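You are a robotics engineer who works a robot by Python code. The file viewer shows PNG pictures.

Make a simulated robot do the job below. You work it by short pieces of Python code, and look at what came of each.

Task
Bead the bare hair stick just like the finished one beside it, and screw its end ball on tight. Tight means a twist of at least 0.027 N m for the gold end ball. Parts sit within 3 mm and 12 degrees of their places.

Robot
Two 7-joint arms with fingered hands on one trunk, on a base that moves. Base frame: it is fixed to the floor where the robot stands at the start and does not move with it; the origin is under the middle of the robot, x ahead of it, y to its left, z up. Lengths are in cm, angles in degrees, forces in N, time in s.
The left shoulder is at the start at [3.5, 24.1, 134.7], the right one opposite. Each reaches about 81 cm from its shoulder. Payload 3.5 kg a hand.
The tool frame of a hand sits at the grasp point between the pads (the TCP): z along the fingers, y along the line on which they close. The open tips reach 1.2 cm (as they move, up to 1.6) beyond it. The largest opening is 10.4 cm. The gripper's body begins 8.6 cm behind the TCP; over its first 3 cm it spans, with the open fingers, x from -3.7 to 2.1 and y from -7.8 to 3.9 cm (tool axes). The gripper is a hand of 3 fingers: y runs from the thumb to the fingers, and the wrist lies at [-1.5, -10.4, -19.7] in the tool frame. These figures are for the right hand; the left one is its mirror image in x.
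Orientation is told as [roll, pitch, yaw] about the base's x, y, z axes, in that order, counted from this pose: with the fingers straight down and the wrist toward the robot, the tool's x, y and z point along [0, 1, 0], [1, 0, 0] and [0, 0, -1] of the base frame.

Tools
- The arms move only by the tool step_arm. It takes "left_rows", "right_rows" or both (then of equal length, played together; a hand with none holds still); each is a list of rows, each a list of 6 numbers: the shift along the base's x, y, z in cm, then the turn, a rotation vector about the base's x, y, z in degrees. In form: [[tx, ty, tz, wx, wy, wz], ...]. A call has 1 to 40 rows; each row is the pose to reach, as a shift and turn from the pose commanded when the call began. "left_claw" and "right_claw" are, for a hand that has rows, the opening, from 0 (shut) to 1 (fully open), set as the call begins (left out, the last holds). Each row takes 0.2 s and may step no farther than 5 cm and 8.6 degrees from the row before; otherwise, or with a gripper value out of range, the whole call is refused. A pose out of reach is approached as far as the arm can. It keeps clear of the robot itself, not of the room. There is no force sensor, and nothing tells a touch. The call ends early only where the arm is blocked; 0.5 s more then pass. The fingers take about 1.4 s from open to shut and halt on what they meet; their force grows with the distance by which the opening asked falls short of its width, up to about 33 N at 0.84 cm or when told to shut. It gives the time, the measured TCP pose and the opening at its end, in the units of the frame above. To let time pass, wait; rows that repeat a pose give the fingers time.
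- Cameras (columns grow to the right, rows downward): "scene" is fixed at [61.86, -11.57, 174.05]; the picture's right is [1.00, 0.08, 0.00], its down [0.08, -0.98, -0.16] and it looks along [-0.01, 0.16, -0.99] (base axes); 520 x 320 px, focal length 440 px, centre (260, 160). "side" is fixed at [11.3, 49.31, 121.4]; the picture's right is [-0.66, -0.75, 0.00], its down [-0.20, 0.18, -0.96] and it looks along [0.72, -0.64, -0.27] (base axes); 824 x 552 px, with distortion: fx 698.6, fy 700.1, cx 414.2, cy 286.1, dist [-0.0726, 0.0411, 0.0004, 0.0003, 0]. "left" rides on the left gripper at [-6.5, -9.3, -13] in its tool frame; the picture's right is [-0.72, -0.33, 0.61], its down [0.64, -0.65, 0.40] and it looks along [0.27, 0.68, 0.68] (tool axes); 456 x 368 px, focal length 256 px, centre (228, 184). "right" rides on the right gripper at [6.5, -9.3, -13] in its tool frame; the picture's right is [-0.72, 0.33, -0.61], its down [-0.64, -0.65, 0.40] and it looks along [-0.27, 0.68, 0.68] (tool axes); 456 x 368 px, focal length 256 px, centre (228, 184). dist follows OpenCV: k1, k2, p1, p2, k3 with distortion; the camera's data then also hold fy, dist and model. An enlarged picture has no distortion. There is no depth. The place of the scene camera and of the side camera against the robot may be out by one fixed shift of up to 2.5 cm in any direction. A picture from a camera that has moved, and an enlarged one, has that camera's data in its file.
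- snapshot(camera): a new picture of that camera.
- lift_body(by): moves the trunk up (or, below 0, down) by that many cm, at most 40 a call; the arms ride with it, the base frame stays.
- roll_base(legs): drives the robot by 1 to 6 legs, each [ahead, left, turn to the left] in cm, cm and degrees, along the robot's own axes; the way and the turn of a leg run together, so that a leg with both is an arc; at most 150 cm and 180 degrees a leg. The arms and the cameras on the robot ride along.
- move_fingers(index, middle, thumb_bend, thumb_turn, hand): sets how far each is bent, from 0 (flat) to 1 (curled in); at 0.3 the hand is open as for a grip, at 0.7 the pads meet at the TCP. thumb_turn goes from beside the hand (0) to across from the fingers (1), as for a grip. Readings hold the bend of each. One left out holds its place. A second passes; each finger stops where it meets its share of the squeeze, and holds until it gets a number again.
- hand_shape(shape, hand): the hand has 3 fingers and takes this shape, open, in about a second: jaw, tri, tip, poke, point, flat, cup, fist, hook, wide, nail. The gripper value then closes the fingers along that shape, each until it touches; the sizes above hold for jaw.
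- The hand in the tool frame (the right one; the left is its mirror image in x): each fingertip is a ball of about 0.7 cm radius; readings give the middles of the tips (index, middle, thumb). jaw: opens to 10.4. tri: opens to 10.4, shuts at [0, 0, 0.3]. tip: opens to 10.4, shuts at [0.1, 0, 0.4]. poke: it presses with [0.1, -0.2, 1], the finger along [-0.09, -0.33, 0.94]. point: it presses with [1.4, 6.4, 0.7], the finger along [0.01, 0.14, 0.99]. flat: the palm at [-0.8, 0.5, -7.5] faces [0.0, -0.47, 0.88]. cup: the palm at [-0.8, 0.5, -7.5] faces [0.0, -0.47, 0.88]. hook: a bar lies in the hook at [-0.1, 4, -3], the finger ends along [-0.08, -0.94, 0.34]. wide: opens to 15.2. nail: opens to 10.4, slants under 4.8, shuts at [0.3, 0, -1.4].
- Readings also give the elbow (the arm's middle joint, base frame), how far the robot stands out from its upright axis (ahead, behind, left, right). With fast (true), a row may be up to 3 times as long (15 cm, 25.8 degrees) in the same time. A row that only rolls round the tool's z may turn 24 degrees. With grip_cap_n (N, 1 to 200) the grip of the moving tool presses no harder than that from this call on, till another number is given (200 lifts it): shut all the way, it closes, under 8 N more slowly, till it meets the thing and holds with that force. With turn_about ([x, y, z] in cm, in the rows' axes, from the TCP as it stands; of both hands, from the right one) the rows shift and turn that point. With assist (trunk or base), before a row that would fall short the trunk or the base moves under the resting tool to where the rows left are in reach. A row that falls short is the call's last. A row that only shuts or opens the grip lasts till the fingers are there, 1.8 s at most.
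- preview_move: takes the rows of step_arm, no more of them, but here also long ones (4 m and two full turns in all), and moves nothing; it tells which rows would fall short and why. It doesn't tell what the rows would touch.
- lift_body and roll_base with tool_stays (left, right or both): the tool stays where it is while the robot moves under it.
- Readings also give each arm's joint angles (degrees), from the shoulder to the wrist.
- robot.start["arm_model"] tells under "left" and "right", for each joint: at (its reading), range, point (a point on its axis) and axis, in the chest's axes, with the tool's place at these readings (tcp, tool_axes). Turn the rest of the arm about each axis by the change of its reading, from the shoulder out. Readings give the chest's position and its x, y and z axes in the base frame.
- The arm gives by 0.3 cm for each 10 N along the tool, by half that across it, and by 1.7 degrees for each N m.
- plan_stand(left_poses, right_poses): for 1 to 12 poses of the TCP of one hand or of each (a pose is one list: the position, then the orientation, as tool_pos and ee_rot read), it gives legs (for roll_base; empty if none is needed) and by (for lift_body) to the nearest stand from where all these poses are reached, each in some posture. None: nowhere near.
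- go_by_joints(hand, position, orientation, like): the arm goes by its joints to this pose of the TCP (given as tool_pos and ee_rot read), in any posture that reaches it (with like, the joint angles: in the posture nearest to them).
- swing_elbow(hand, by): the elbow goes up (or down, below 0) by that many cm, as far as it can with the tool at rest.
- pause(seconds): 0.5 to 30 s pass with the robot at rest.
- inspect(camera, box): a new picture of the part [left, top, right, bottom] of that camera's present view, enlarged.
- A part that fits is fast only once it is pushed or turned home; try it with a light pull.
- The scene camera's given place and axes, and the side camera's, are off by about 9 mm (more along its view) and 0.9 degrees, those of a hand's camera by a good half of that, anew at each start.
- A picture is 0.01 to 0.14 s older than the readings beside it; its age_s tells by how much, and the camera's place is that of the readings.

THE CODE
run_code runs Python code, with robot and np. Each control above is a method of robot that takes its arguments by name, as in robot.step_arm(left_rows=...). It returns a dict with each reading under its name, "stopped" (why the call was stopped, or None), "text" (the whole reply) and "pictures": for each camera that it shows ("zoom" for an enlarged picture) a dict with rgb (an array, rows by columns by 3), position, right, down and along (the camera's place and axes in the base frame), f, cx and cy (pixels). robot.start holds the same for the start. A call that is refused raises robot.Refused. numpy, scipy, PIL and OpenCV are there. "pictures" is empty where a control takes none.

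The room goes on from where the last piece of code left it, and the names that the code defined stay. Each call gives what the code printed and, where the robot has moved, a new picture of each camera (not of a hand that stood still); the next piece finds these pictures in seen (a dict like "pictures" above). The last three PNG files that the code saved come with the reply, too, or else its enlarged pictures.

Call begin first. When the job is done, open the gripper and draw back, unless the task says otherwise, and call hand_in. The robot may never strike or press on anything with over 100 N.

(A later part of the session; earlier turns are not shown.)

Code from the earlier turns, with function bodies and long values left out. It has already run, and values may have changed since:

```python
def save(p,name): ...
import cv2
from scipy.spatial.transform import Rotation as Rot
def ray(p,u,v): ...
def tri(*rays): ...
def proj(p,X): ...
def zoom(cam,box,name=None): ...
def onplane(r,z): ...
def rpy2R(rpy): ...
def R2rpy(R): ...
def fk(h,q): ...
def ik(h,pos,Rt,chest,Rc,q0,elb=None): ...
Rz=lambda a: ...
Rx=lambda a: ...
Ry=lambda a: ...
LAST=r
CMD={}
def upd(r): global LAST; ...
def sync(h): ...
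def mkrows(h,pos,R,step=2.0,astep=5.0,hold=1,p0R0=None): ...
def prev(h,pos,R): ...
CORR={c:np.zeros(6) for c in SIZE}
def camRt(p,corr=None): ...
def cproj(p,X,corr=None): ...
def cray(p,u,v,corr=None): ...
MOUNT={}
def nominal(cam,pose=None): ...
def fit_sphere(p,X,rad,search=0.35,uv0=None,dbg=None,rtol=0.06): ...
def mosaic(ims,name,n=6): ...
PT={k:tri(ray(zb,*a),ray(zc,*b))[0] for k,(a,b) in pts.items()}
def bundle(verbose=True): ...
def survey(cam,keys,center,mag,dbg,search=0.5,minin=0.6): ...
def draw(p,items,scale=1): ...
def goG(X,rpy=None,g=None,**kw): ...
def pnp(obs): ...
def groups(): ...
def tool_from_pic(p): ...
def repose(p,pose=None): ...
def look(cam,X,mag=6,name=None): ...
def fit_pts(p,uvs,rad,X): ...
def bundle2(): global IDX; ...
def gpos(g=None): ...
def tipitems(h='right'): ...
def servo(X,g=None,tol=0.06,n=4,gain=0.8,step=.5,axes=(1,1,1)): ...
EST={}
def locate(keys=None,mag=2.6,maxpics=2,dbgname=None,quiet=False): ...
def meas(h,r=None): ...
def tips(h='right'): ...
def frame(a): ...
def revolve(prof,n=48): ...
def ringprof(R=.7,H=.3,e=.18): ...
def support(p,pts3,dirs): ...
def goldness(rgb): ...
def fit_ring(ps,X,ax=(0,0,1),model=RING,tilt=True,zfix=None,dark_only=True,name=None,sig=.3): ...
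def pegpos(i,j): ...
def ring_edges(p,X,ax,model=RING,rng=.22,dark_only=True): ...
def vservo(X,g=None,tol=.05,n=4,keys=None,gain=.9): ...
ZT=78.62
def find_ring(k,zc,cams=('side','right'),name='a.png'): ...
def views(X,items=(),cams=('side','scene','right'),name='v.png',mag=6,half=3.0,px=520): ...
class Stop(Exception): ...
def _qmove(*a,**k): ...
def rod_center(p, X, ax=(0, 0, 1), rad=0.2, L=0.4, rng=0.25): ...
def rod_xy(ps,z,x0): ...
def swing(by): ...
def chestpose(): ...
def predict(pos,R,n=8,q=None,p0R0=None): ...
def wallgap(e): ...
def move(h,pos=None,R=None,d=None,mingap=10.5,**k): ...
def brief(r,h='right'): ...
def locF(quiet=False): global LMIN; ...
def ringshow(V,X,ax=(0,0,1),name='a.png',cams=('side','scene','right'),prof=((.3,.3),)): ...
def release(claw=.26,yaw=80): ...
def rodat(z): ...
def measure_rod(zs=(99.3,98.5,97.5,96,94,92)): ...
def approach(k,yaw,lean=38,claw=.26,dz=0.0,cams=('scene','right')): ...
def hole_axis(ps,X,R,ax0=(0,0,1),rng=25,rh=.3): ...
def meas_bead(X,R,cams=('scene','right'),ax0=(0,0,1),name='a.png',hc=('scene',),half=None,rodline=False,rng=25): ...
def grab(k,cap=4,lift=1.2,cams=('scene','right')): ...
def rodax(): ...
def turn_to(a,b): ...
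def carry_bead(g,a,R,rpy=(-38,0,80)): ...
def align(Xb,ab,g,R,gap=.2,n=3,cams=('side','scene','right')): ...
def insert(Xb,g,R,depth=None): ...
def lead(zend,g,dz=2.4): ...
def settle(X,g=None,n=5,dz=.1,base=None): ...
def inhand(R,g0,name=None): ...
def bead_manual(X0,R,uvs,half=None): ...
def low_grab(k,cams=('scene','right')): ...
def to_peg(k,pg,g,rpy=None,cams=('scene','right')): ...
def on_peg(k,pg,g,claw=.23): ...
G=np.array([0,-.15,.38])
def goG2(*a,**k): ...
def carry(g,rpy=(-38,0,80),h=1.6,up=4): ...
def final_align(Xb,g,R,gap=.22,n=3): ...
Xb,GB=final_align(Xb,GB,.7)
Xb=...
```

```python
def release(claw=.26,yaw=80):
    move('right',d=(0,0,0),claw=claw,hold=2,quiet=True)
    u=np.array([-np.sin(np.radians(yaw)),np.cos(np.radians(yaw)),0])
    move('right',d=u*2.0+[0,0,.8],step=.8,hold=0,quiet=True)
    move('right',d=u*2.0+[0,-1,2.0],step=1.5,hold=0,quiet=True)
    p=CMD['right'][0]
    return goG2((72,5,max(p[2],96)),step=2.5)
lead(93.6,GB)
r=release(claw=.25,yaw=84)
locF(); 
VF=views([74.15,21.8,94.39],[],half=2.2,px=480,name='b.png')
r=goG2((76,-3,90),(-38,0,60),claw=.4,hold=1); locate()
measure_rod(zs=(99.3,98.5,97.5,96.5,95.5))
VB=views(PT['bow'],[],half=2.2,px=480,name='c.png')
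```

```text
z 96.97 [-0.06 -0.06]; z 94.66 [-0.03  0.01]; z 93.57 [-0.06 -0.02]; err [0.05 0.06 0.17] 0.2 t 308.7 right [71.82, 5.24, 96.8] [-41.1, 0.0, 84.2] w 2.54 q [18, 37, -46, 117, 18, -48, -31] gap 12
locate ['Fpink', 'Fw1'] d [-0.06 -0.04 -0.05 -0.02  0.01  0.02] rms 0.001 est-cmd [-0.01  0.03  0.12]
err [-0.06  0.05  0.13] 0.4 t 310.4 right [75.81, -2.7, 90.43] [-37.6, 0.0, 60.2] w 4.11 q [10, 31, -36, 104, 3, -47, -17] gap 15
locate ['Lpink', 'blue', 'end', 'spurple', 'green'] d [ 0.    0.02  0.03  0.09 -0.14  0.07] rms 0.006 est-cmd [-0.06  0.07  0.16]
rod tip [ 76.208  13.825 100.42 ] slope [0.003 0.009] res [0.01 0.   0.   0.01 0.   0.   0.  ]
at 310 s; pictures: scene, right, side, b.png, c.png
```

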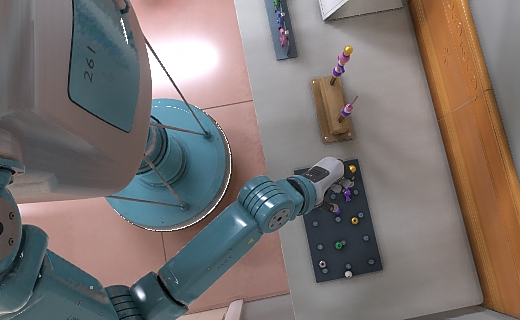

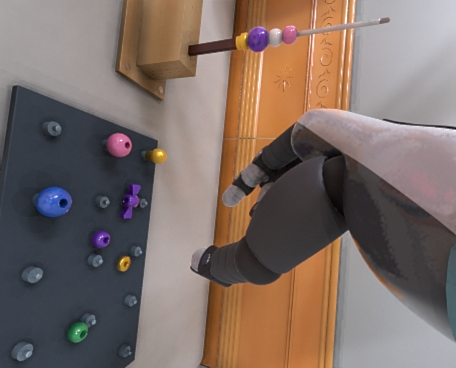

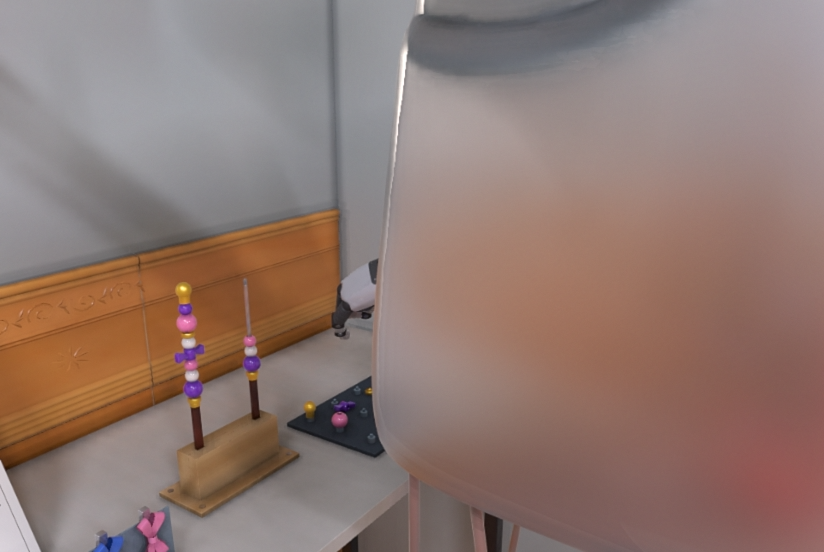

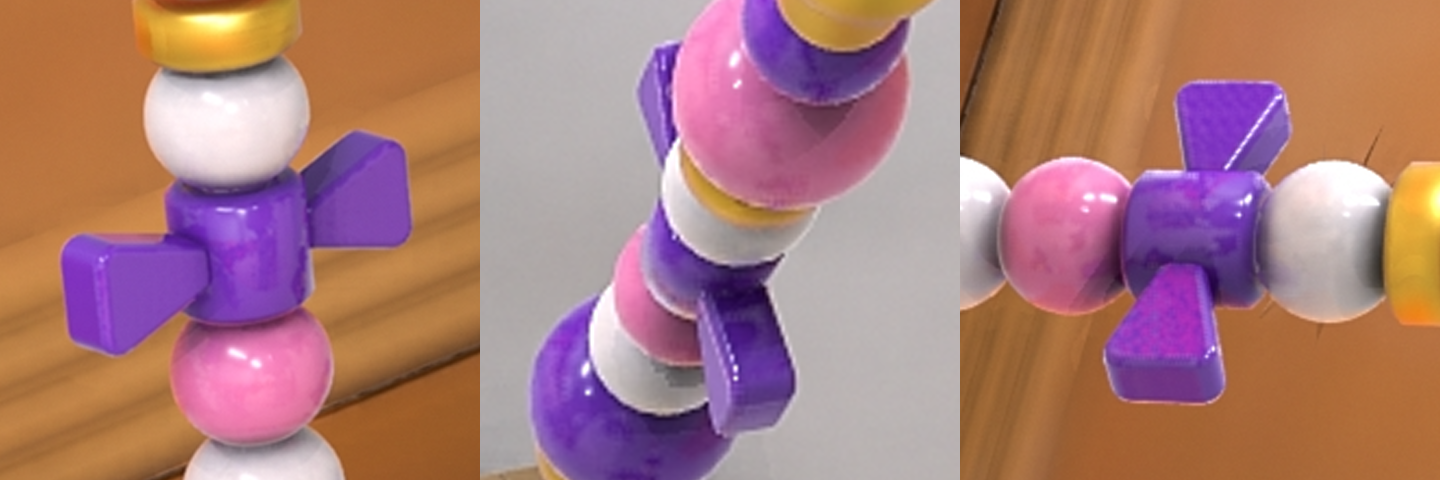

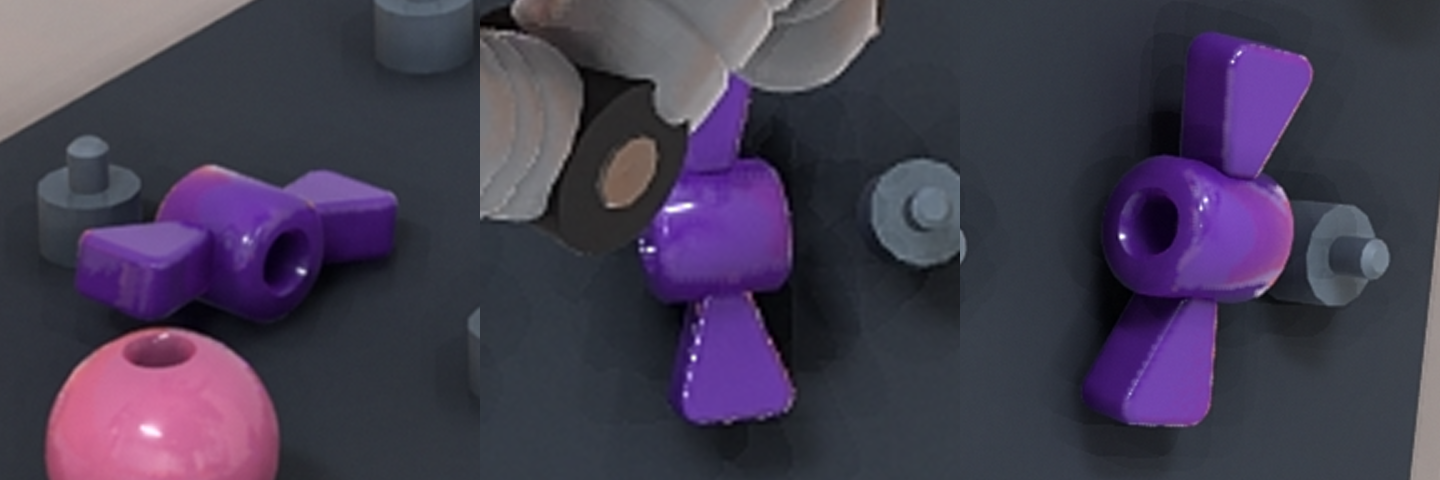

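```python
from scipy.optimize import minimize
def bowparts(L=1.7,H=.52,T=.27,h0=.17):
    hub=revolve(ringprof(.6,.6,.14),32); w=[]
    sph=np.array([[np.cos(a)*np.cos(b),np.sin(a)*np.cos(b),np.sin(b)] for a in np.linspace(0,6.28,10,endpoint=False) for b in np.linspace(-1.57,1.57,5)])*.09
    for s in(1,-1):
        c=np.array([[s*x,y,z*h] for x,h in((.5,h0-.05),(L-.09,H-.09)) for y in(T-.09,-T+.09) for z in(1,-1)])
        w.append((c[:,None]+sph[None]).reshape(-1,3))
    return [hub]+w   # x along the wings, z along the hole
def purple(rgb):
    x=rgb.astype('f4'); return np.clip(((x[...,2]-x[...,1])/(x[...,2]+25)-.2)/.1,0,1)*np.clip((x[...,2]-x[...,0]+5)/10,0,1)
def bow_mask(p,X,R,parts,sel=(0,1,2)):
    m=np.zeros(p['rgb'].shape[:2],'u1')
    for i in sel: cv2.fillConvexPoly(m,cv2.convexHull((cproj(p,X+parts[i]@R.T)*16-8).astype('i4')),255,cv2.LINE_AA,4)
    return m/255.
def fingerpix(rgb,thr=85):
    x=rgb.astype('f4'); return (np.abs(x[...,2]-x[...,1])<22)&(np.abs(x[...,0]-x[...,1])<28)&(x[...,0]>x[...,2]-4)
def fit_bow(ps,X,R,parts=None,free=(0,1,2,3,4,5),name='a.png',occl=True,shape=False):
    parts=parts or BOW; X=np.array(X,float); D=[]
    for p in ps:
        m=purple(p['rgb']); w=np.ones_like(m)
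        if occl: w[fingerpix(cv2.GaussianBlur(p['rgb'],(0,0),1.5))&(m<.5)]=.08
        D.append((m,w))
    def un(v):
        x=np.zeros(6); x[list(free)]=v[:len(free)]; pa_=bowparts(*(np.array([1.7,.52,.27,.17])+v[len(free):]*.1)) if shape else parts
        return X+x[:3]*.1,Rot.from_rotvec(x[3:]*.06).as_matrix()@R,pa_
    def cost(v):
        X_,R_,pa_=un(v); return sum((w*np.abs(bow_mask(p,X_,R_,pa_)-m)).sum()/m.size for p,(m,w) in zip(ps,D))*100
    s=minimize(cost,np.zeros(len(free)+4*shape),method='Powell',options=dict(xtol=.02,ftol=1e-3,maxfev=2500)); X_,R_,pa_=un(s.x)
    if shape: print('shape',np.array([1.7,.52,.27,.17])+s.x[len(free):]*.1)
    ims=[]
    for p in ps:
        im=p['rgb'].copy()
        for q in pa_: cv2.polylines(im,[cv2.convexHull((cproj(p,X_+q@R_.T)*16-8).astype('i4'))],True,(0,255,0),1,cv2.LINE_AA,4)
        o=camRt(p,CORR[p['cam']])[1]; sg=np.sign((o-X_)@R_[:,2])
        for u,v in cproj(p,X_+revolve([(.3,.6*sg)],24)@R_.T): cv2.circle(im,(int(u),int(v)),1,(0,255,255),-1)
        ims.append(im)
    if name: mosaic(ims,name,3)
    print('bow',X_.round(3),'wings',R_[:,0].round(3),'az %.1f'%np.degrees(np.arctan2(R_[1,0],R_[0,0])),'hole',R_[:,2].round(3),'cost %.2f'%s.fun)
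    return X_,R_,pa_
BOW=bowparts()
Rb=np.array([[0,1,0],[0,0,1],[1,0,0.]]).T; Rb=Rz(5)@Rb
XB,RB,BOW=fit_bow([VB[c+'_'] for c in('side','scene','right')],PT['bow'],Rb,shape=True)
XF,RF,_=fit_bow([VF[c+'_'] for c in('side','right')],[74.15,21.8,94.39],Rz(105),free=(0,1,2,5),name='b.png',occl=False)
```

```text
shape [1.688 0.498 0.33  0.194]
bow [79.053 -1.166 79.201] wings [-0.19   0.962  0.196] az 101.2 hole [ 0.979  0.201 -0.041] cost 4.47
bow [74.17  21.816 94.367] wings [-0.247  0.969  0.   ] az 104.3 hole [0. 0. 1.] cost 4.53
at 310 s; pictures: a.png, b.png
```

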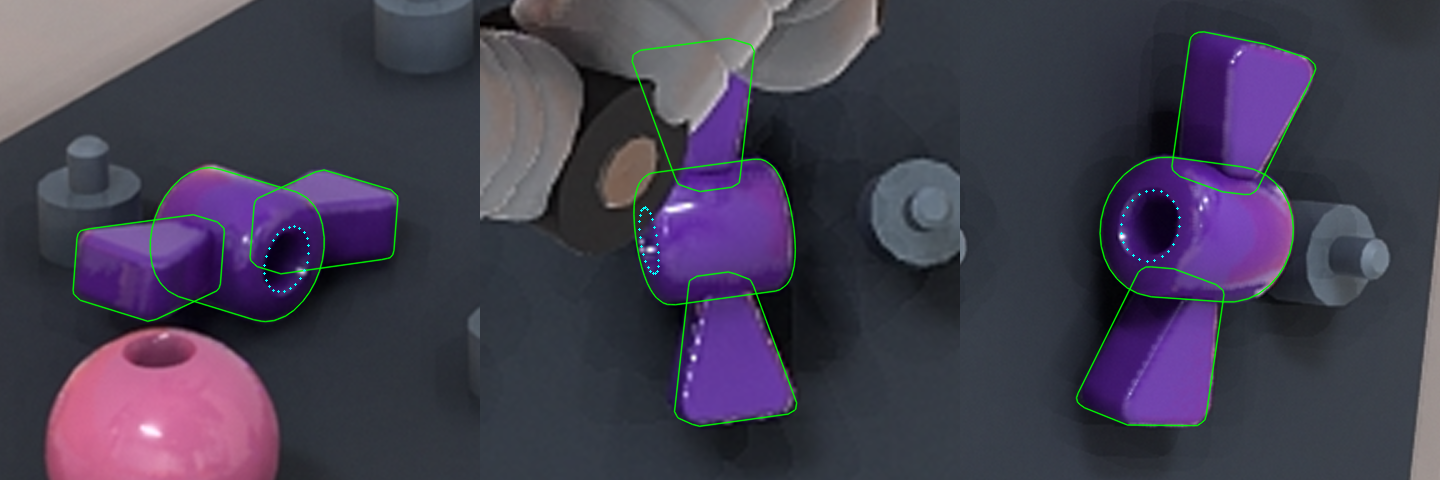

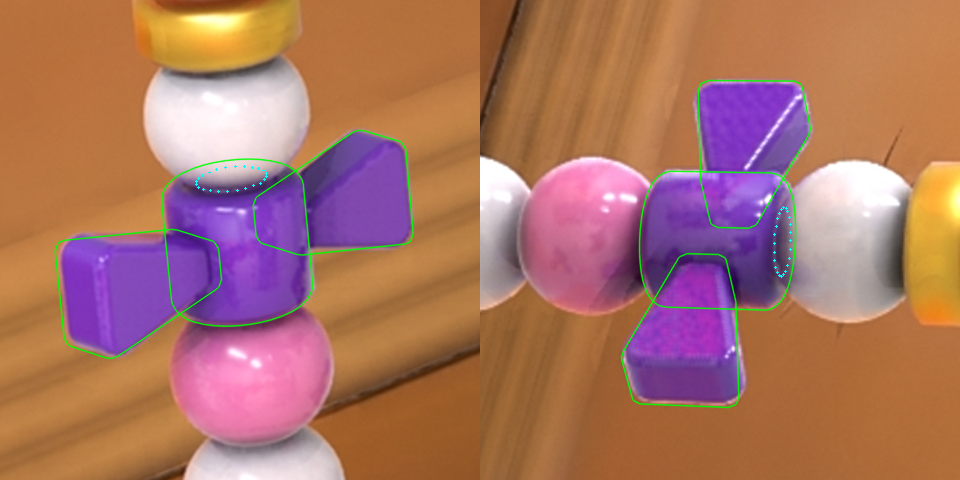

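```python
w=np.array([-.165,.968,.19]); hax=np.array([.986,.168,0.]); w-=hax*(w@hax); w/=np.linalg.norm(w)
RB=np.array([w,np.cross(hax,w),hax]).T; print(RB,np.linalg.det(RB))
for lean in(25,10):
    Rg=rpy2R((-lean,0,9.7)); Xg=XB+1.2*w
    o=predict(Xg-Rg@G,Rg); print('pick',o[-1][0].round(0),o[-1][1].round(2),wallgap(o[-1][2]).round(1))
    q=o[-1][0]; prevp=(Xg-Rg@G,Rg)
    for az in(104.3,125):
        Rf=Rz(az)@RB.T@Rg; gB=Rg.T@(XB-Xg)+G; print('az',az,'tool z',Rf[:,2].round(2),'y',Rf[:,1].round(2),'gB',gB.round(2))
        qq=q; pp=prevp
        for X_,R_ in[(Xg+[0,0,8],Rg),((76,0,100),Rf),((76.2,13.8,104),Rf),((76.2,13.8,96),Rf)]:
            tp=np.array(X_)-R_@gB; o=predict(tp,R_,10,q=qq,p0R0=pp); qq=o[-1][0]; pp=(tp,R_)
            ch,Rc=chestpose(); P=(Rc@fk('right',qq)[2].T).T+ch
            print('   ',np.round(X_,1),qq.round(0),max(e for _,e,_ in o).round(2),'gap',min(wallgap(e) for _,_,e in o).round(1),'elb',P[3].round(0),'wrist',P[5].round(0),'cam',(tp+R_@MOUNT['right'][1]).round(0))
```

```text
[[-0.165  0.032  0.986]
 [ 0.968 -0.187  0.168]
 [ 0.19   0.982  0.   ]] 1.000419999999999
pick [ 21.  -4. -22.  59. -37. -53.  29.] 0.0 31.1
az 104.3 tool z [ 0.93 -0.37  0.  ] y [-0.  0.  1.] gB [-0.97 -0.15  1.08]
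    [78.9 -0.  87.4] [ 19.  -4. -22.  79. -33. -68.  17.] 0.0 gap 31.1 elb [ 43.  -8. 107.] wrist [ 67.   6. 107.] cam [68. 11. 97.]
    [ 76   0 100] [  16.    2.  -49.   53. -118.  -94.  124.] 0.0 gap 27.4 elb [ 41. -10. 106.] wrist [56.  7. 90.] cam [66. 12. 91.]
    [ 76.2  13.8 104. ] [  29.  -23.  -50.   21. -119. -102.  124.] 0.0 gap 30.5 elb [ 44.   3. 112.] wrist [57. 21. 94.] cam [66. 26. 95.]
    [76.2 13.8 96. ] [  35.  -23. -112.   11.  -51. -109.  134.] 4.57 gap 41.8 elb [ 44.   3. 111.] wrist [54. 18. 90.] cam [66. 26. 87.]
az 125 tool z [ 1.   -0.02  0.  ] y [-0.  0.  1.] gB [-0.97 -0.15  1.08]
    [78.9 -0.  87.4] [ 19.  -4. -22.  79. -33. -68.  17.] 0.0 gap 31.1 elb [ 43.  -8. 107.] wrist [ 67.   6. 107.] cam [68. 11. 97.]
    [ 76   0 100] [  10.   14.  -49.   66. -125.  -80.  138.] 0.0 gap 22.5 elb [ 39. -17. 106.] wrist [55. -0. 90.] cam [62.  8. 91.]
    [ 76.2  13.8 104. ] [  16.   -4.  -52.   58. -127.  -79.  127.] 0.0 gap 24.2 elb [ 41.  -7. 106.] wrist [55. 14. 94.] cam [62. 21. 95.]
    [76.2 13.8 96. ] [  27.  -18.  -53.   11. -126.  -96.  149.] 1.34 gap 32.9 elb [ 44.   1. 110.] wrist [55. 13. 87.] cam [62. 21. 87.]
pick [ 18.   1. -17.  66. -17. -48.  20.] 0.0 28.6
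az 104.3 tool z [ 0.99 -0.12  0.  ] y [-0.  0.  1.] gB [-1.12 -0.15  0.81]
    [78.9 -0.  87.4] [ 17.   1. -17.  85. -14. -66.  15.] 0.0 gap 28.6 elb [ 43. -10. 106.] wrist [ 68.   1. 108.] cam [ 68.   8. 100.]
    [ 76   0 100] [   9.    8.  -42.   63. -129.  -80.  136.] 0.0 gap 25.3 elb [ 38. -14. 105.] wrist [56.  2. 90.] cam [63.  9. 91.]
    [ 76.2  13.8 104. ] [  17.  -10.  -45.   51. -133.  -81.  126.] 0.0 gap 27.2 elb [ 41.  -4. 107.] wrist [56. 16. 94.] cam [63. 23. 95.]
    [76.2 13.8 96. ] [  27.  -20.  -46.   11. -129.  -97.  144.] 2.24 gap 36.0 elb [ 44.   2. 110.] wrist [55. 14. 88.] cam [63. 23. 87.]
az 125 tool z [0.97 0.24 0.  ] y [-0.  0.  1.] gB [-1.12 -0.15  0.81]
    [78.9 -0.  87.4] [ 17.   1. -17.  85. -14. -66.  15.] 0.0 gap 28.6 elb [ 43. -10. 106.] wrist [ 68.   1. 108.] cam [ 68.   8. 100.]
    [ 76   0 100] [ -1. -12.  12.  68. -24.  66.  12.] 0.0 gap 27.9 elb [ 33.  -7. 105.] wrist [56. -5. 90.] cam [61.  4. 91.]
    [ 76.2  13.8 104. ] [  1. -23.  -0.  66. -21.  60.  -4.] 0.0 gap 35.8 elb [ 33.  -0. 107.] wrist [56.  8. 94.] cam [61. 18. 95.]
    [76.2 13.8 96. ] [ 24. -18.   7.  13. -16.  90. -13.] 0.01 gap 36.8 elb [ 45.  -2. 109.] wrist [56.  8. 86.] cam [61. 18. 87.]
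at 310 s; pictures: none, as the robot has not moved
```

```python
r=goG2((77,-1,90),(-25,0,10),claw=.2,hold=0)
r=upd(robot.lift_body(by=-8,tool_stays='both')); print(r['stopped'],r['chest position'],r['left_elbow']); brief(r); sync('right'); sync('left')
RB=Rot.from_matrix(RB).as_matrix()
Xg=XB+1.2*RB[:,0]; print(Xg-[0,0,ZT])
goG2(Xg+[0,0,4],(-25,0,9.7),hold=1,quiet=True)
goG(Xg+[0,0,1.6],step=1,hold=1,quiet=True); locate()
vservo(Xg+[0,0,.6],n=1,gain=.8)
vservo(Xg+[0,0,.12],n=3,gain=.7)
V=views(Xg,tipitems(),half=3,px=480,name='b.png')
```

```text
err [0.05 0.06 0.16] 0.2 t 313.1 right [77.17, -0.76, 90.5] [-25.1, 0.1, 9.9] w 2.34 q [22, 12, -39, 90, -18, -80, 29] gap 23
None [28.83, 11.33, 126.96] [41.28, 62.43, 123.37]
t 314.9 right [77.08, -0.73, 90.63] [-25.1, 0.1, 9.9] w 2.34 q [27, 14, -37, 106, -15, -95, 22] gap 22
[78.855 -0.004  0.809]
locate ['Lpink', 'end', 'spurple', 'green'] d [-0.09  0.05 -0.02  0.07 -0.    0.05] rms 0.003 est-cmd [-0.07 -0.02 -0.12]
vservo 1 rest [ 0.039 -0.009  0.222] est-cmd [-0.01 -0.03 -0.07]
vservo 3 rest [ 0.011 -0.033  0.107] est-cmd [ 0.   -0.07  0.06]
at 321 s; pictures: scene, right, side, b.png
```

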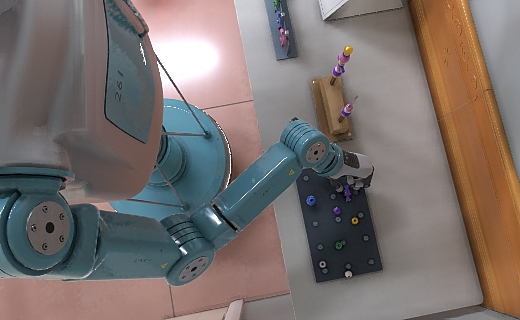

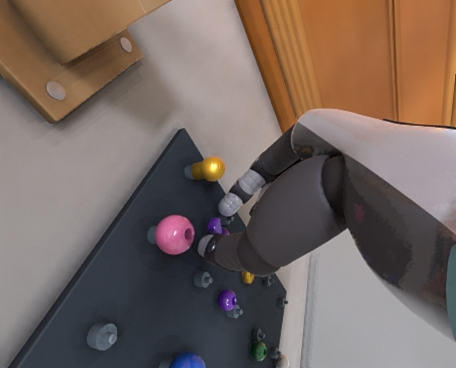

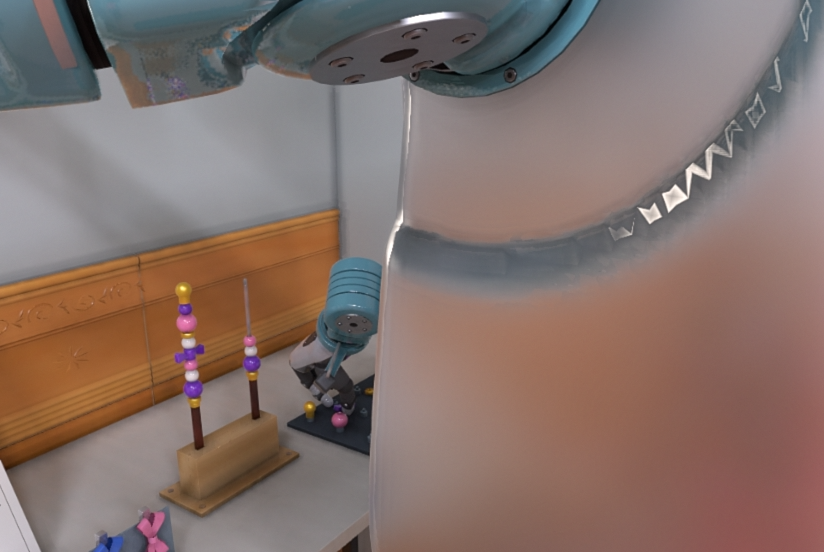

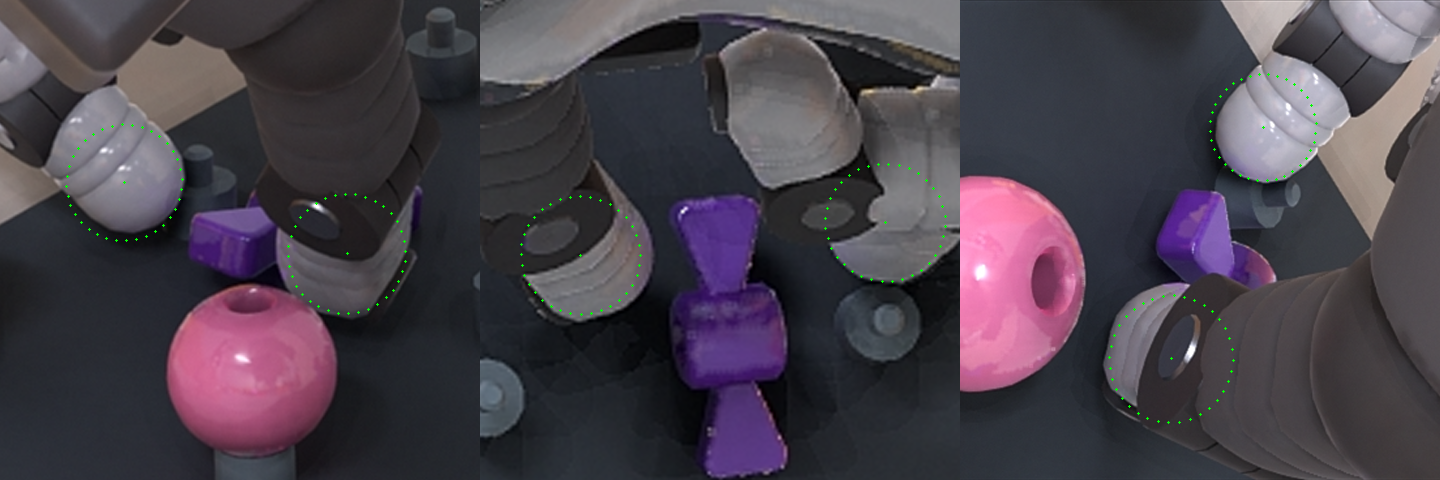

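```python
_qmove(np.array([0,0.03,-.16])); locate(); print(gpos()-Xg,gpos()[2]-ZT)
r=move('right',d=(0,0,0),claw=0,cap=4,hold=2)
r=move('right',d=(0,0,1.5),step=.5,hold=1,quiet=True); locate()
X0=XB+[0,0,1.5]
VB=views(X0+[0,.3,0],[],half=2.4,px=480,name=None)
Xb,Rb,_=fit_bow([VB[c+'_'] for c in('side','scene','right')],X0,RB)
tp,TR_=meas('right'); gB=TR_.T@(Xb-tp); RBt=TR_.T@Rb; print(gB,'\n',RBt,LAST['right_fingertips'])
```

```text
locate ['Lpink', 'end', 'spurple', 'green'] d [-0.06 -0.04 -0.04  0.07  0.05  0.06] rms 0.004 est-cmd [-0.   -0.03  0.23]
[0.01  0.034 0.236] 1.0454319745313256
err [-0.01 -0.27  0.05] 0.3 t 323.8 right [78.97, -0.03, 79.83] [-25.1, -0.2, 9.9] w 0.1 q [26, 11, -41, 84, -19, -76, 32] gap 24
err [-0.13 -0.27 -0.12] 0.4 t 324.8 right [78.85, -0.03, 81.16] [-25.0, 0.2, 10.0] w 0.16 q [26, 11, -40, 86, -18, -78, 31] gap 23
locate ['Lpink', 'end', 'spurple', 'green'] d [ 0.01  0.12 -0.07  0.1  -0.    0.05] rms 0.002 est-cmd [-0.13 -0.16 -0.19]
bow [78.879 -1.043 80.373] wings [-0.198  0.964  0.176] az 101.6 hole [ 0.969  0.219 -0.11 ] cost 6.54
[-0.708 -0.173  1.123] 
 [[ 0.819 -0.568  0.087]
 [-0.027  0.113  0.993]
 [-0.574 -0.815  0.077]] [[0.08, 0.73, 0.54], [-0.86, -0.45, -5.41], [0.18, -1.2, 0.24]]
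at 325 s; pictures: scene, right, side, a.png
```

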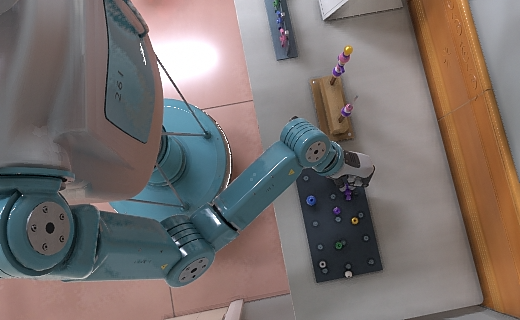

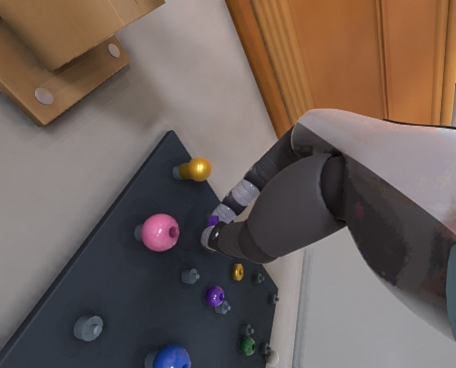

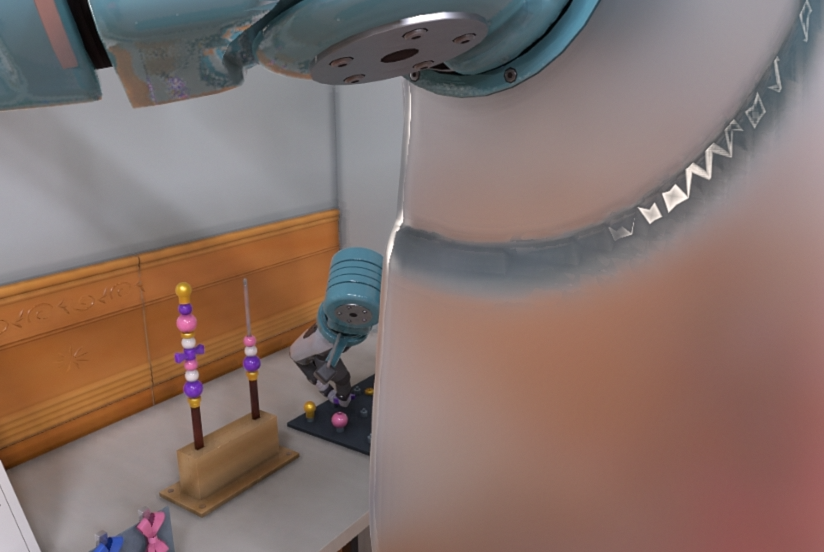

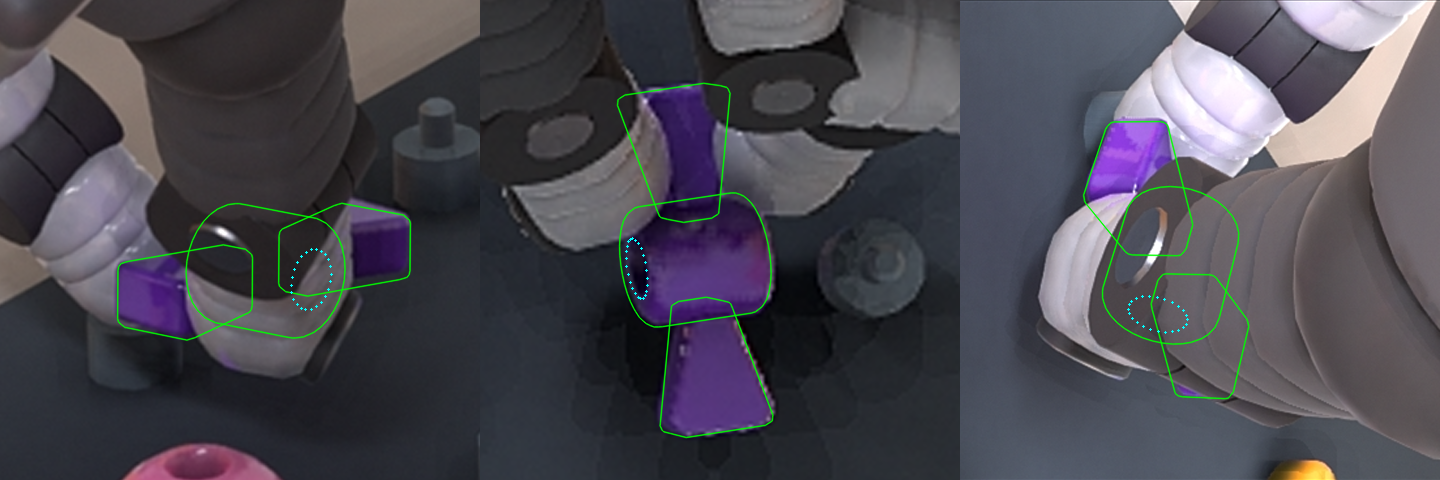

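```python
pa1=look('right',gpos(gB),6); pb1=look('scene',gpos(gB),6)
for d in((0,0,1),(0,0,-1),(0,0,1),(0,0,-1)): _qmove(np.array(d,float),step=1,hold=1)
r=upd(robot.pause(seconds=3)); locate(quiet=True)
pa2=look('right',gpos(gB),6)
X0=gpos(gB); VB=views(X0+[0,.3,0],[],half=2.4,px=420,name=None)
Xb,Rb,_=fit_bow([VB[c+'_'] for c in('side','scene','right')],X0,meas('right')[1]@RBt)
tp,TR_=meas('right'); gB=TR_.T@(Xb-tp); RBt=TR_.T@Rb; print(gB,'\n',RBt,LAST['right_fingertips'])
mosaic([pa1['rgb'],pa2['rgb']],'b.png')
```

```text
bow [78.969 -0.93  80.515] wings [-0.198  0.964  0.175] az 101.6 hole [ 0.97   0.219 -0.107] cost 6.46
[-0.709 -0.161  1.121] 
 [[ 0.819 -0.568  0.086]
 [-0.027  0.112  0.993]
 [-0.574 -0.815  0.077]] [[0.08, 0.73, 0.54], [-0.86, -0.45, -5.41], [0.08, -1.13, 0.33]]
at 331 s; pictures: scene, side, a.png, b.png
```

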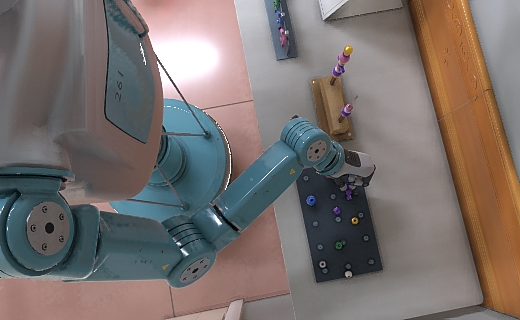

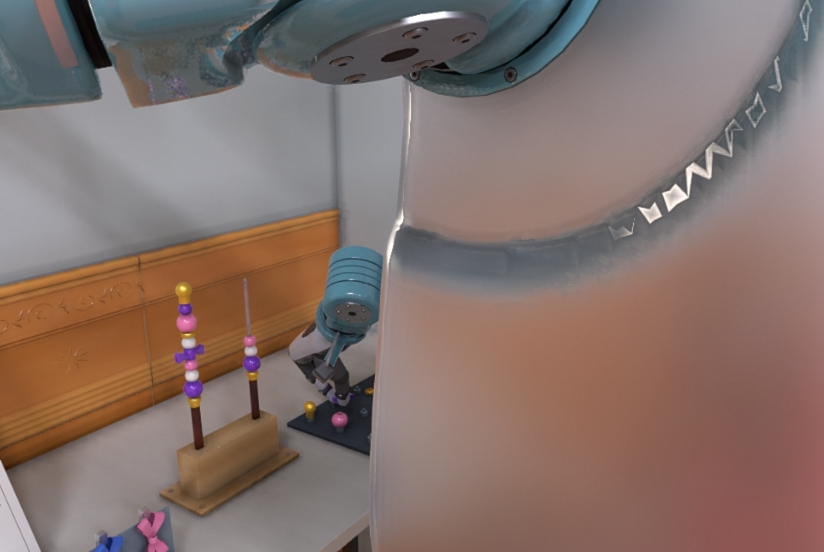

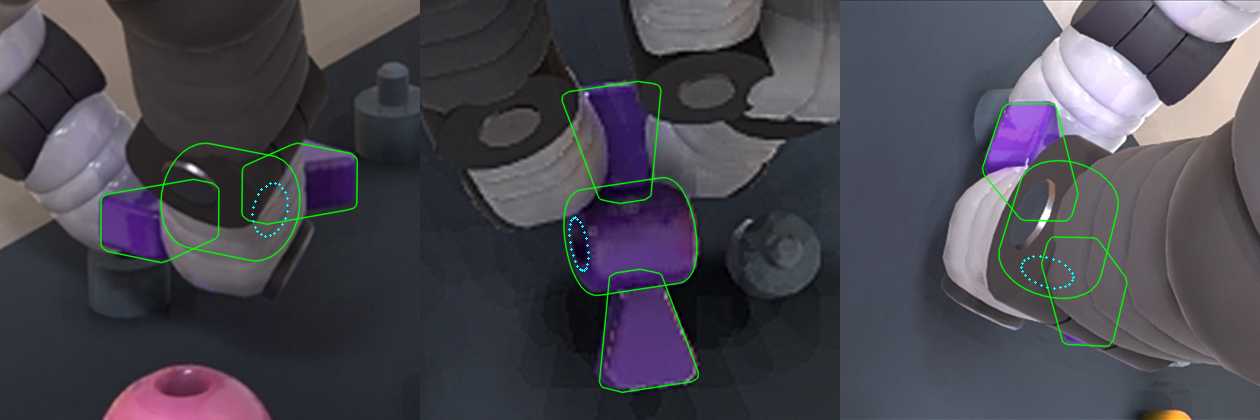

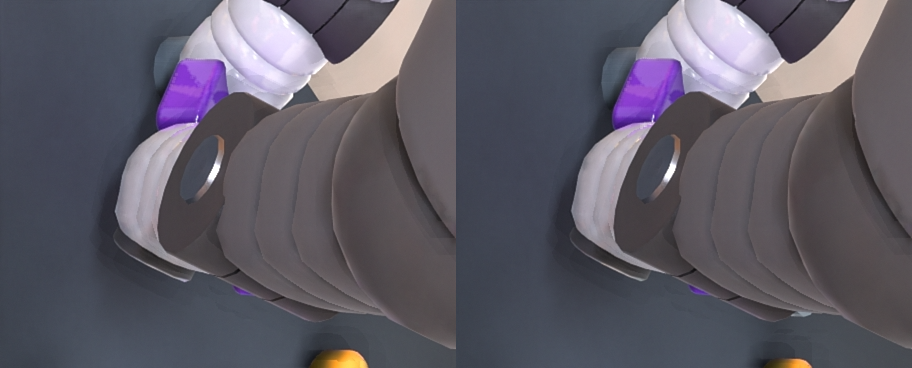

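```python
def bow_pose(az): return turn_to(np.array([0,0,1.]),rodax())@Rz(az)@RBt.T
ch,Rc=chestpose()
for az in(125,140,155):
    Rf=bow_pose(az); print('az',az,'tool z',Rf[:,2].round(2),'y',Rf[:,1].round(2))
    qq=np.array(LAST['right_joint angles']); pp=CMD['right']
    for X_,R_ in[((79,-3,90),CMD['right'][1]),((80,-2,101),Rf),((77,8,105),Rf),((76.2,13.8,104),Rf),((76.2,13.8,96),Rf)]:
        tp=np.array(X_)-R_@gB; o=predict(tp,R_,12,q=qq,p0R0=pp); qq=o[-1][0]; pp=(tp,R_)
        P=(Rc@fk('right',qq)[2].T).T+ch
        print('   ',np.round(X_,1),qq.round(0),max(e for _,e,_ in o).round(2),'gap',min(wallgap(e) for _,_,e in o).round(1),'elb',P[3].round(0),'wrist',P[5].round(0),'cam',(tp+R_@MOUNT['right'][1]).round(0))
```

```text
az 125 tool z [ 1.   -0.    0.07] y [-0.07 -0.08  0.99]
    [79 -3 90] [ 29.  15. -37. 103. -12. -93.  23.] 0.0 gap 21.2 elb [ 49. -16. 101.] wrist [ 68.   3. 109.] cam [ 68.   8. 100.]
    [ 80  -2 101] [  17.   26.  -53.   85. -114.  -78.  131.] 0.0 gap 16.1 elb [ 43. -22. 100.] wrist [60. -2. 89.] cam [66.  6. 91.]
    [ 77   8 105] [  18.   14.  -56.   89. -116.  -75.  116.] 0.0 gap 17.8 elb [ 43. -16.  98.] wrist [57.  8. 93.] cam [63. 16. 95.]
    [ 76.2  13.8 104. ] [  20.    4.  -59.   79. -119.  -78.  116.] 0.0 gap 23.8 elb [ 44. -10.  98.] wrist [56. 14. 92.] cam [63. 22. 94.]
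    [76.2 13.8 96. ] [  22.   -3.  -61.   53. -121.  -90.  131.] 0.0 gap 28.6 elb [44. -7. 99.] wrist [56. 14. 84.] cam [63. 22. 86.]
az 140 tool z [0.96 0.26 0.07] y [-0.05 -0.09  0.99]
    [79 -3 90] [ 29.  15. -37. 103. -12. -93.  23.] 0.0 gap 21.2 elb [ 49. -16. 101.] wrist [ 68.   3. 109.] cam [ 68.   8. 100.]
    [ 80  -2 101] [  14.   31.  -47.   87. -123.  -68.  149.] 0.0 gap 14.0 elb [ 42. -25. 100.] wrist [61. -7. 89.] cam [65.  2. 92.]
    [ 77   8 105] [  13.   20.  -50.   95. -123.  -62.  133.] 0.0 gap 15.2 elb [ 42. -20.  98.] wrist [58.  3. 93.] cam [62. 12. 96.]
    [ 76.2  13.8 104. ] [  16.   11.  -53.   86. -126.  -64.  131.] 0.0 gap 20.6 elb [ 42. -15.  98.] wrist [57.  9. 92.] cam [61. 18. 95.]
    [76.2 13.8 96. ] [  18.    6.  -57.   63. -130.  -77.  143.] 0.0 gap 25.1 elb [ 43. -12.  98.] wrist [57.  9. 84.] cam [61. 18. 87.]
az 155 tool z [0.86 0.5  0.07] y [-0.02 -0.1   0.99]
    [79 -3 90] [ 29.  15. -37. 103. -12. -93.  23.] 0.0 gap 21.2 elb [ 49. -16. 101.] wrist [ 68.   3. 109.] cam [ 68.   8. 100.]
    [ 80  -2 101] [  2.  -2.  10.  84. -27.  56.  40.] 0.0 gap 15.3 elb [ 36. -11.  97.] wrist [ 63. -12.  89.] cam [64. -2. 92.]
    [ 77   8 105] [ -3. -13.   1.  96. -34.  47.  34.] 0.0 gap 30.3 elb [32. -6. 97.] wrist [60. -2. 93.] cam [61.  8. 96.]
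    [ 76.2  13.8 104. ] [ -2. -20.  -2.  89. -36.  50.  27.] 0.0 gap 36.5 elb [32. -2. 98.] wrist [59.  4. 92.] cam [61. 14. 95.]
    [76.2 13.8 96. ] [  4. -19.   4.  67. -31.  66.  20.] 0.0 gap 38.3 elb [35. -3. 98.] wrist [59.  4. 84.] cam [61. 14. 87.]
at 331 s; pictures: none, as the robot has not moved
```

```python
Rf=bow_pose(133)
goG2((79,-3,90),g=gB,step=1.8,hold=0,quiet=True)
prev('right',np.array([80,-1,103])-Rf@gB,Rf)
goG2((80,-1,103),Rf,g=gB,step=2,astep=5,hold=0)
goG2(PT['tip']+[0,-4,5],g=gB,step=2.5,hold=0,quiet=True)
goG2(PT['tip']+[0,0,4.5],g=gB,step=1.5,hold=0,quiet=True)
goG2(PT['tip']+[0,0,3],g=gB,step=1,hold=1); locF()
VB=views(gpos(gB)-[0,0,.6],[],half=2.8,px=480,name=None)
Xb,Rb,_=fit_bow([VB[c+'_'] for c in('side','scene','right')],gpos(gB),meas('right')[1]@RBt); print(Xb-rodat(Xb[2]),gpos(gB)-Xb)
```

```text
err [-0.04 -0.12 -0.28] 0.2 t 332.4 right [78.93, -1.99, 90.44] [-24.9, 0.1, 9.9] w 0.16 q [29, 15, -36, 103, -12, -93, 22] gap 21
every row is in reach
right fingertips at the last pose, as now bent (base frame): [[79.2, -0.5, 103.8], [73.6, -2.2, 102.2], [79.1, -0.3, 102.0]]
err [-0.01 -0.16 -0.01] 0.4 t 336.8 right [78.77, -0.63, 103.12] [136.8, -84.0, -128.6] w 0.16 q [12, 27, -44, 91, -121, -67, 138] gap 17
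err [-0.03 -0.2  -0.25] 0.5 t 338.2 right [74.96, 10.16, 105.3] [136.3, -84.2, -128.4] w 0.16 q [13, 13, -50, 92, -124, -65, 124] gap 24
err [-0.03 -0.09  0.02] 0.5 t 339.8 right [74.96, 14.27, 103.57] [137.1, -84.1, -129.0] w 0.16 q [16, 7, -54, 82, -126, -69, 125] gap 27
locate ['Fball', 'Fpink'] d [-0.01 -0.1  -0.01 -0.01 -0.    0.  ] rms 0.001 est-cmd [-0.04 -0.18  0.01]
bow [ 76.192  13.596 103.481] wings [-0.683  0.73   0.01 ] az 133.1 hole [-0.224 -0.223  0.949] cost 6.87
[-0.024 -0.255  0.   ] [-0.019  0.045 -0.046]
at 340 s; pictures: scene, right, side, a.png
```

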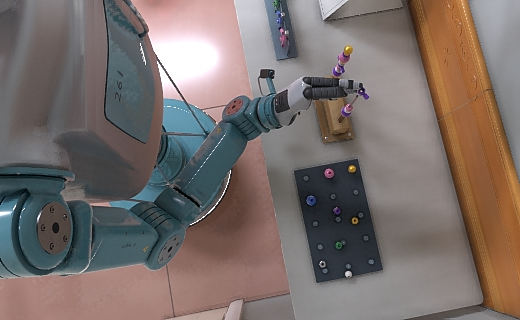

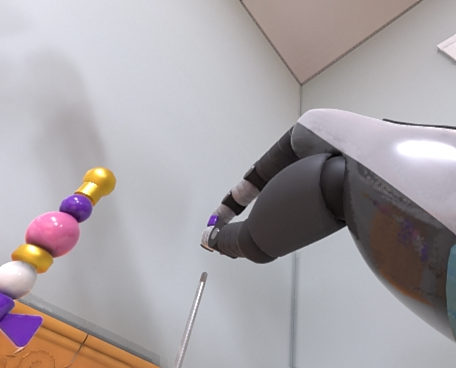

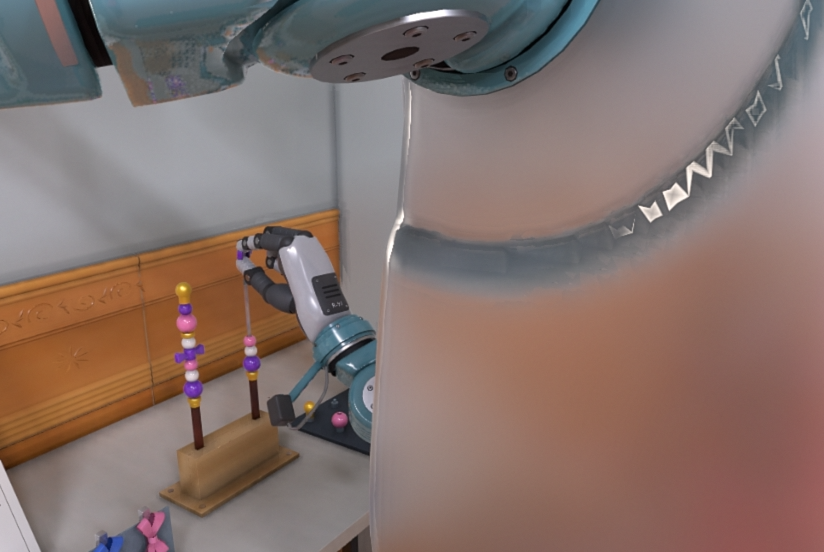

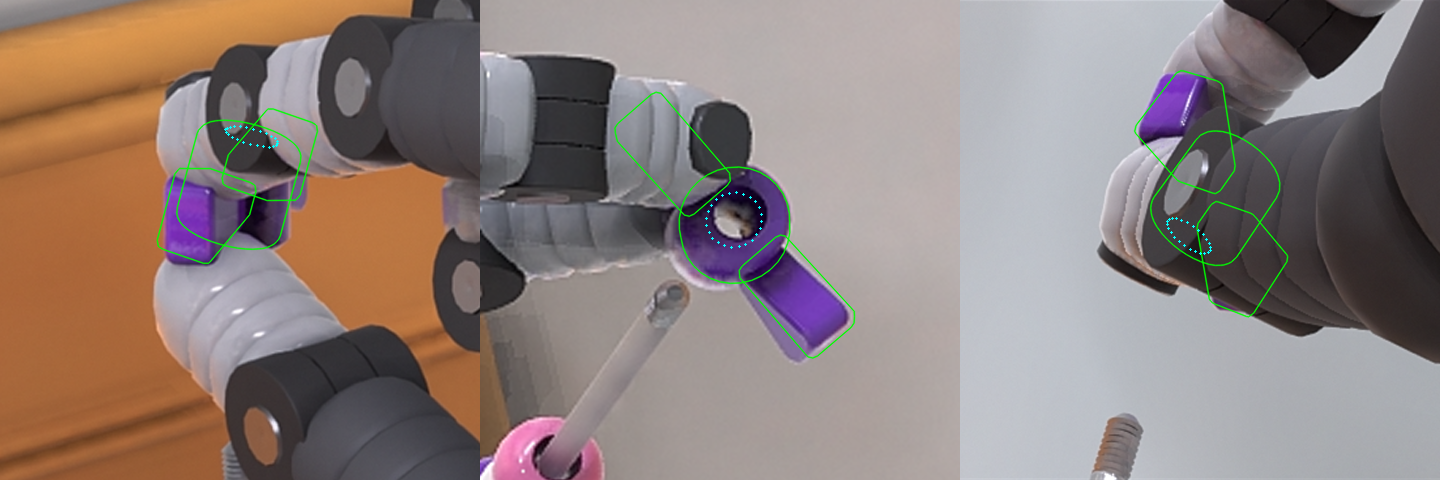

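```python
def bow_show(X,R,cams=('side','scene','right'),half=2.0,name='a.png',px=480,dz=.3):
    V=views(X-[0,0,dz],[],cams=cams,half=half,px=px,name=None); ims=[]
    for c in cams:
        p=V[c+'_']; im=p['rgb'].copy()
        for q in BOW: cv2.polylines(im,[cv2.convexHull((cproj(p,X+q@R.T)*16-8).astype('i4'))],True,(0,255,0),1,cv2.LINE_AA,4)
        for sg,col in((1,(0,255,255)),(-1,(255,255,0))):
            for u,v in cproj(p,X+revolve([(.29,.6*sg)],24)@R.T): cv2.circle(im,(int(u),int(v)),1,col,-1)
        for z in np.arange(X[2]-2.5,X[2]+1.5,.15):
            u,v=cproj(p,rodat(z)); cv2.circle(im,(int(u),int(v)),1,(255,0,0),-1)
        ims.append(im)
    mosaic(ims,name,3); return V
VB=bow_show(gpos(gB),meas('right')[1]@RBt)
```

```text
at 340 s; pictures: a.png
```

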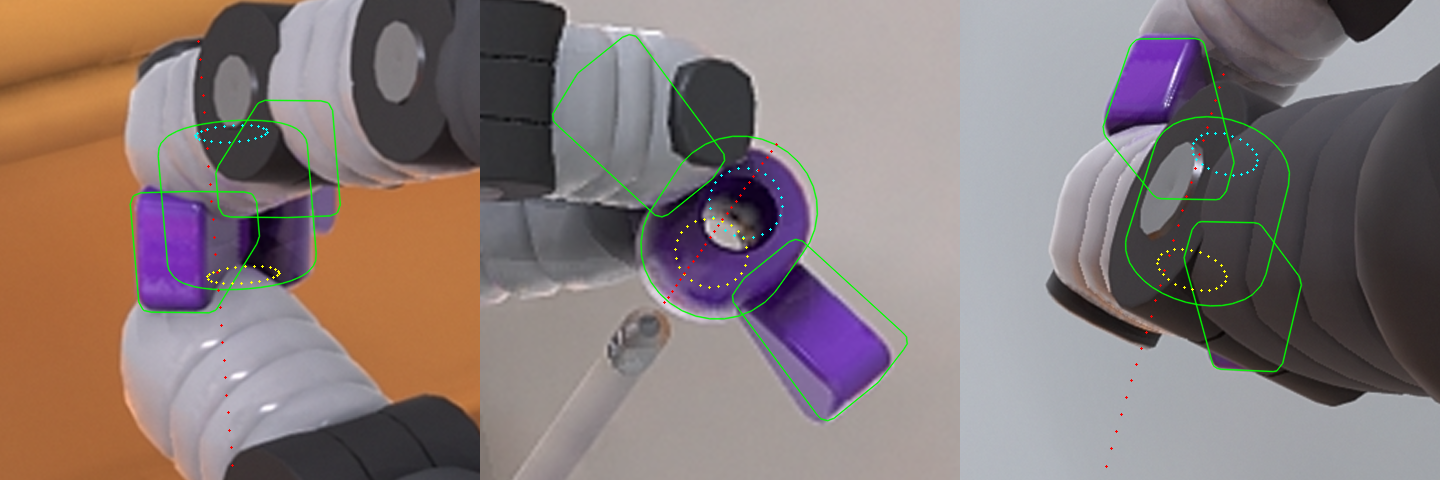

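```python
gB=gB+meas('right')[1].T@np.array([-.03,-.04,0])
def servoF(X,g,n=3,tol=.05,gain=.8):
    for i in range(n+1):
        if EST.get('t')!=LAST['t']: locF(True)
        e=X-gpos(g)
        if (np.linalg.norm(e[:2])<tol and abs(e[2])<.12) or i==n: break
        _qmove(e*[gain,gain,1],step=.4,hold=1)
    print('servoF',i,(-e).round(3))
servoF(rodat(PT['tip'][2]+2.2),gB)
servoF(rodat(PT['tip'][2]+.85),gB)
VB=bow_show(gpos(gB),meas('right')[1]@RBt,half=2.2,dz=.6)
```

```text
servoF 2 [-0.03   0.035 -0.048]
servoF 3 [-0.01   0.021  0.009]
at 344 s; pictures: scene, right, side, a.png
```

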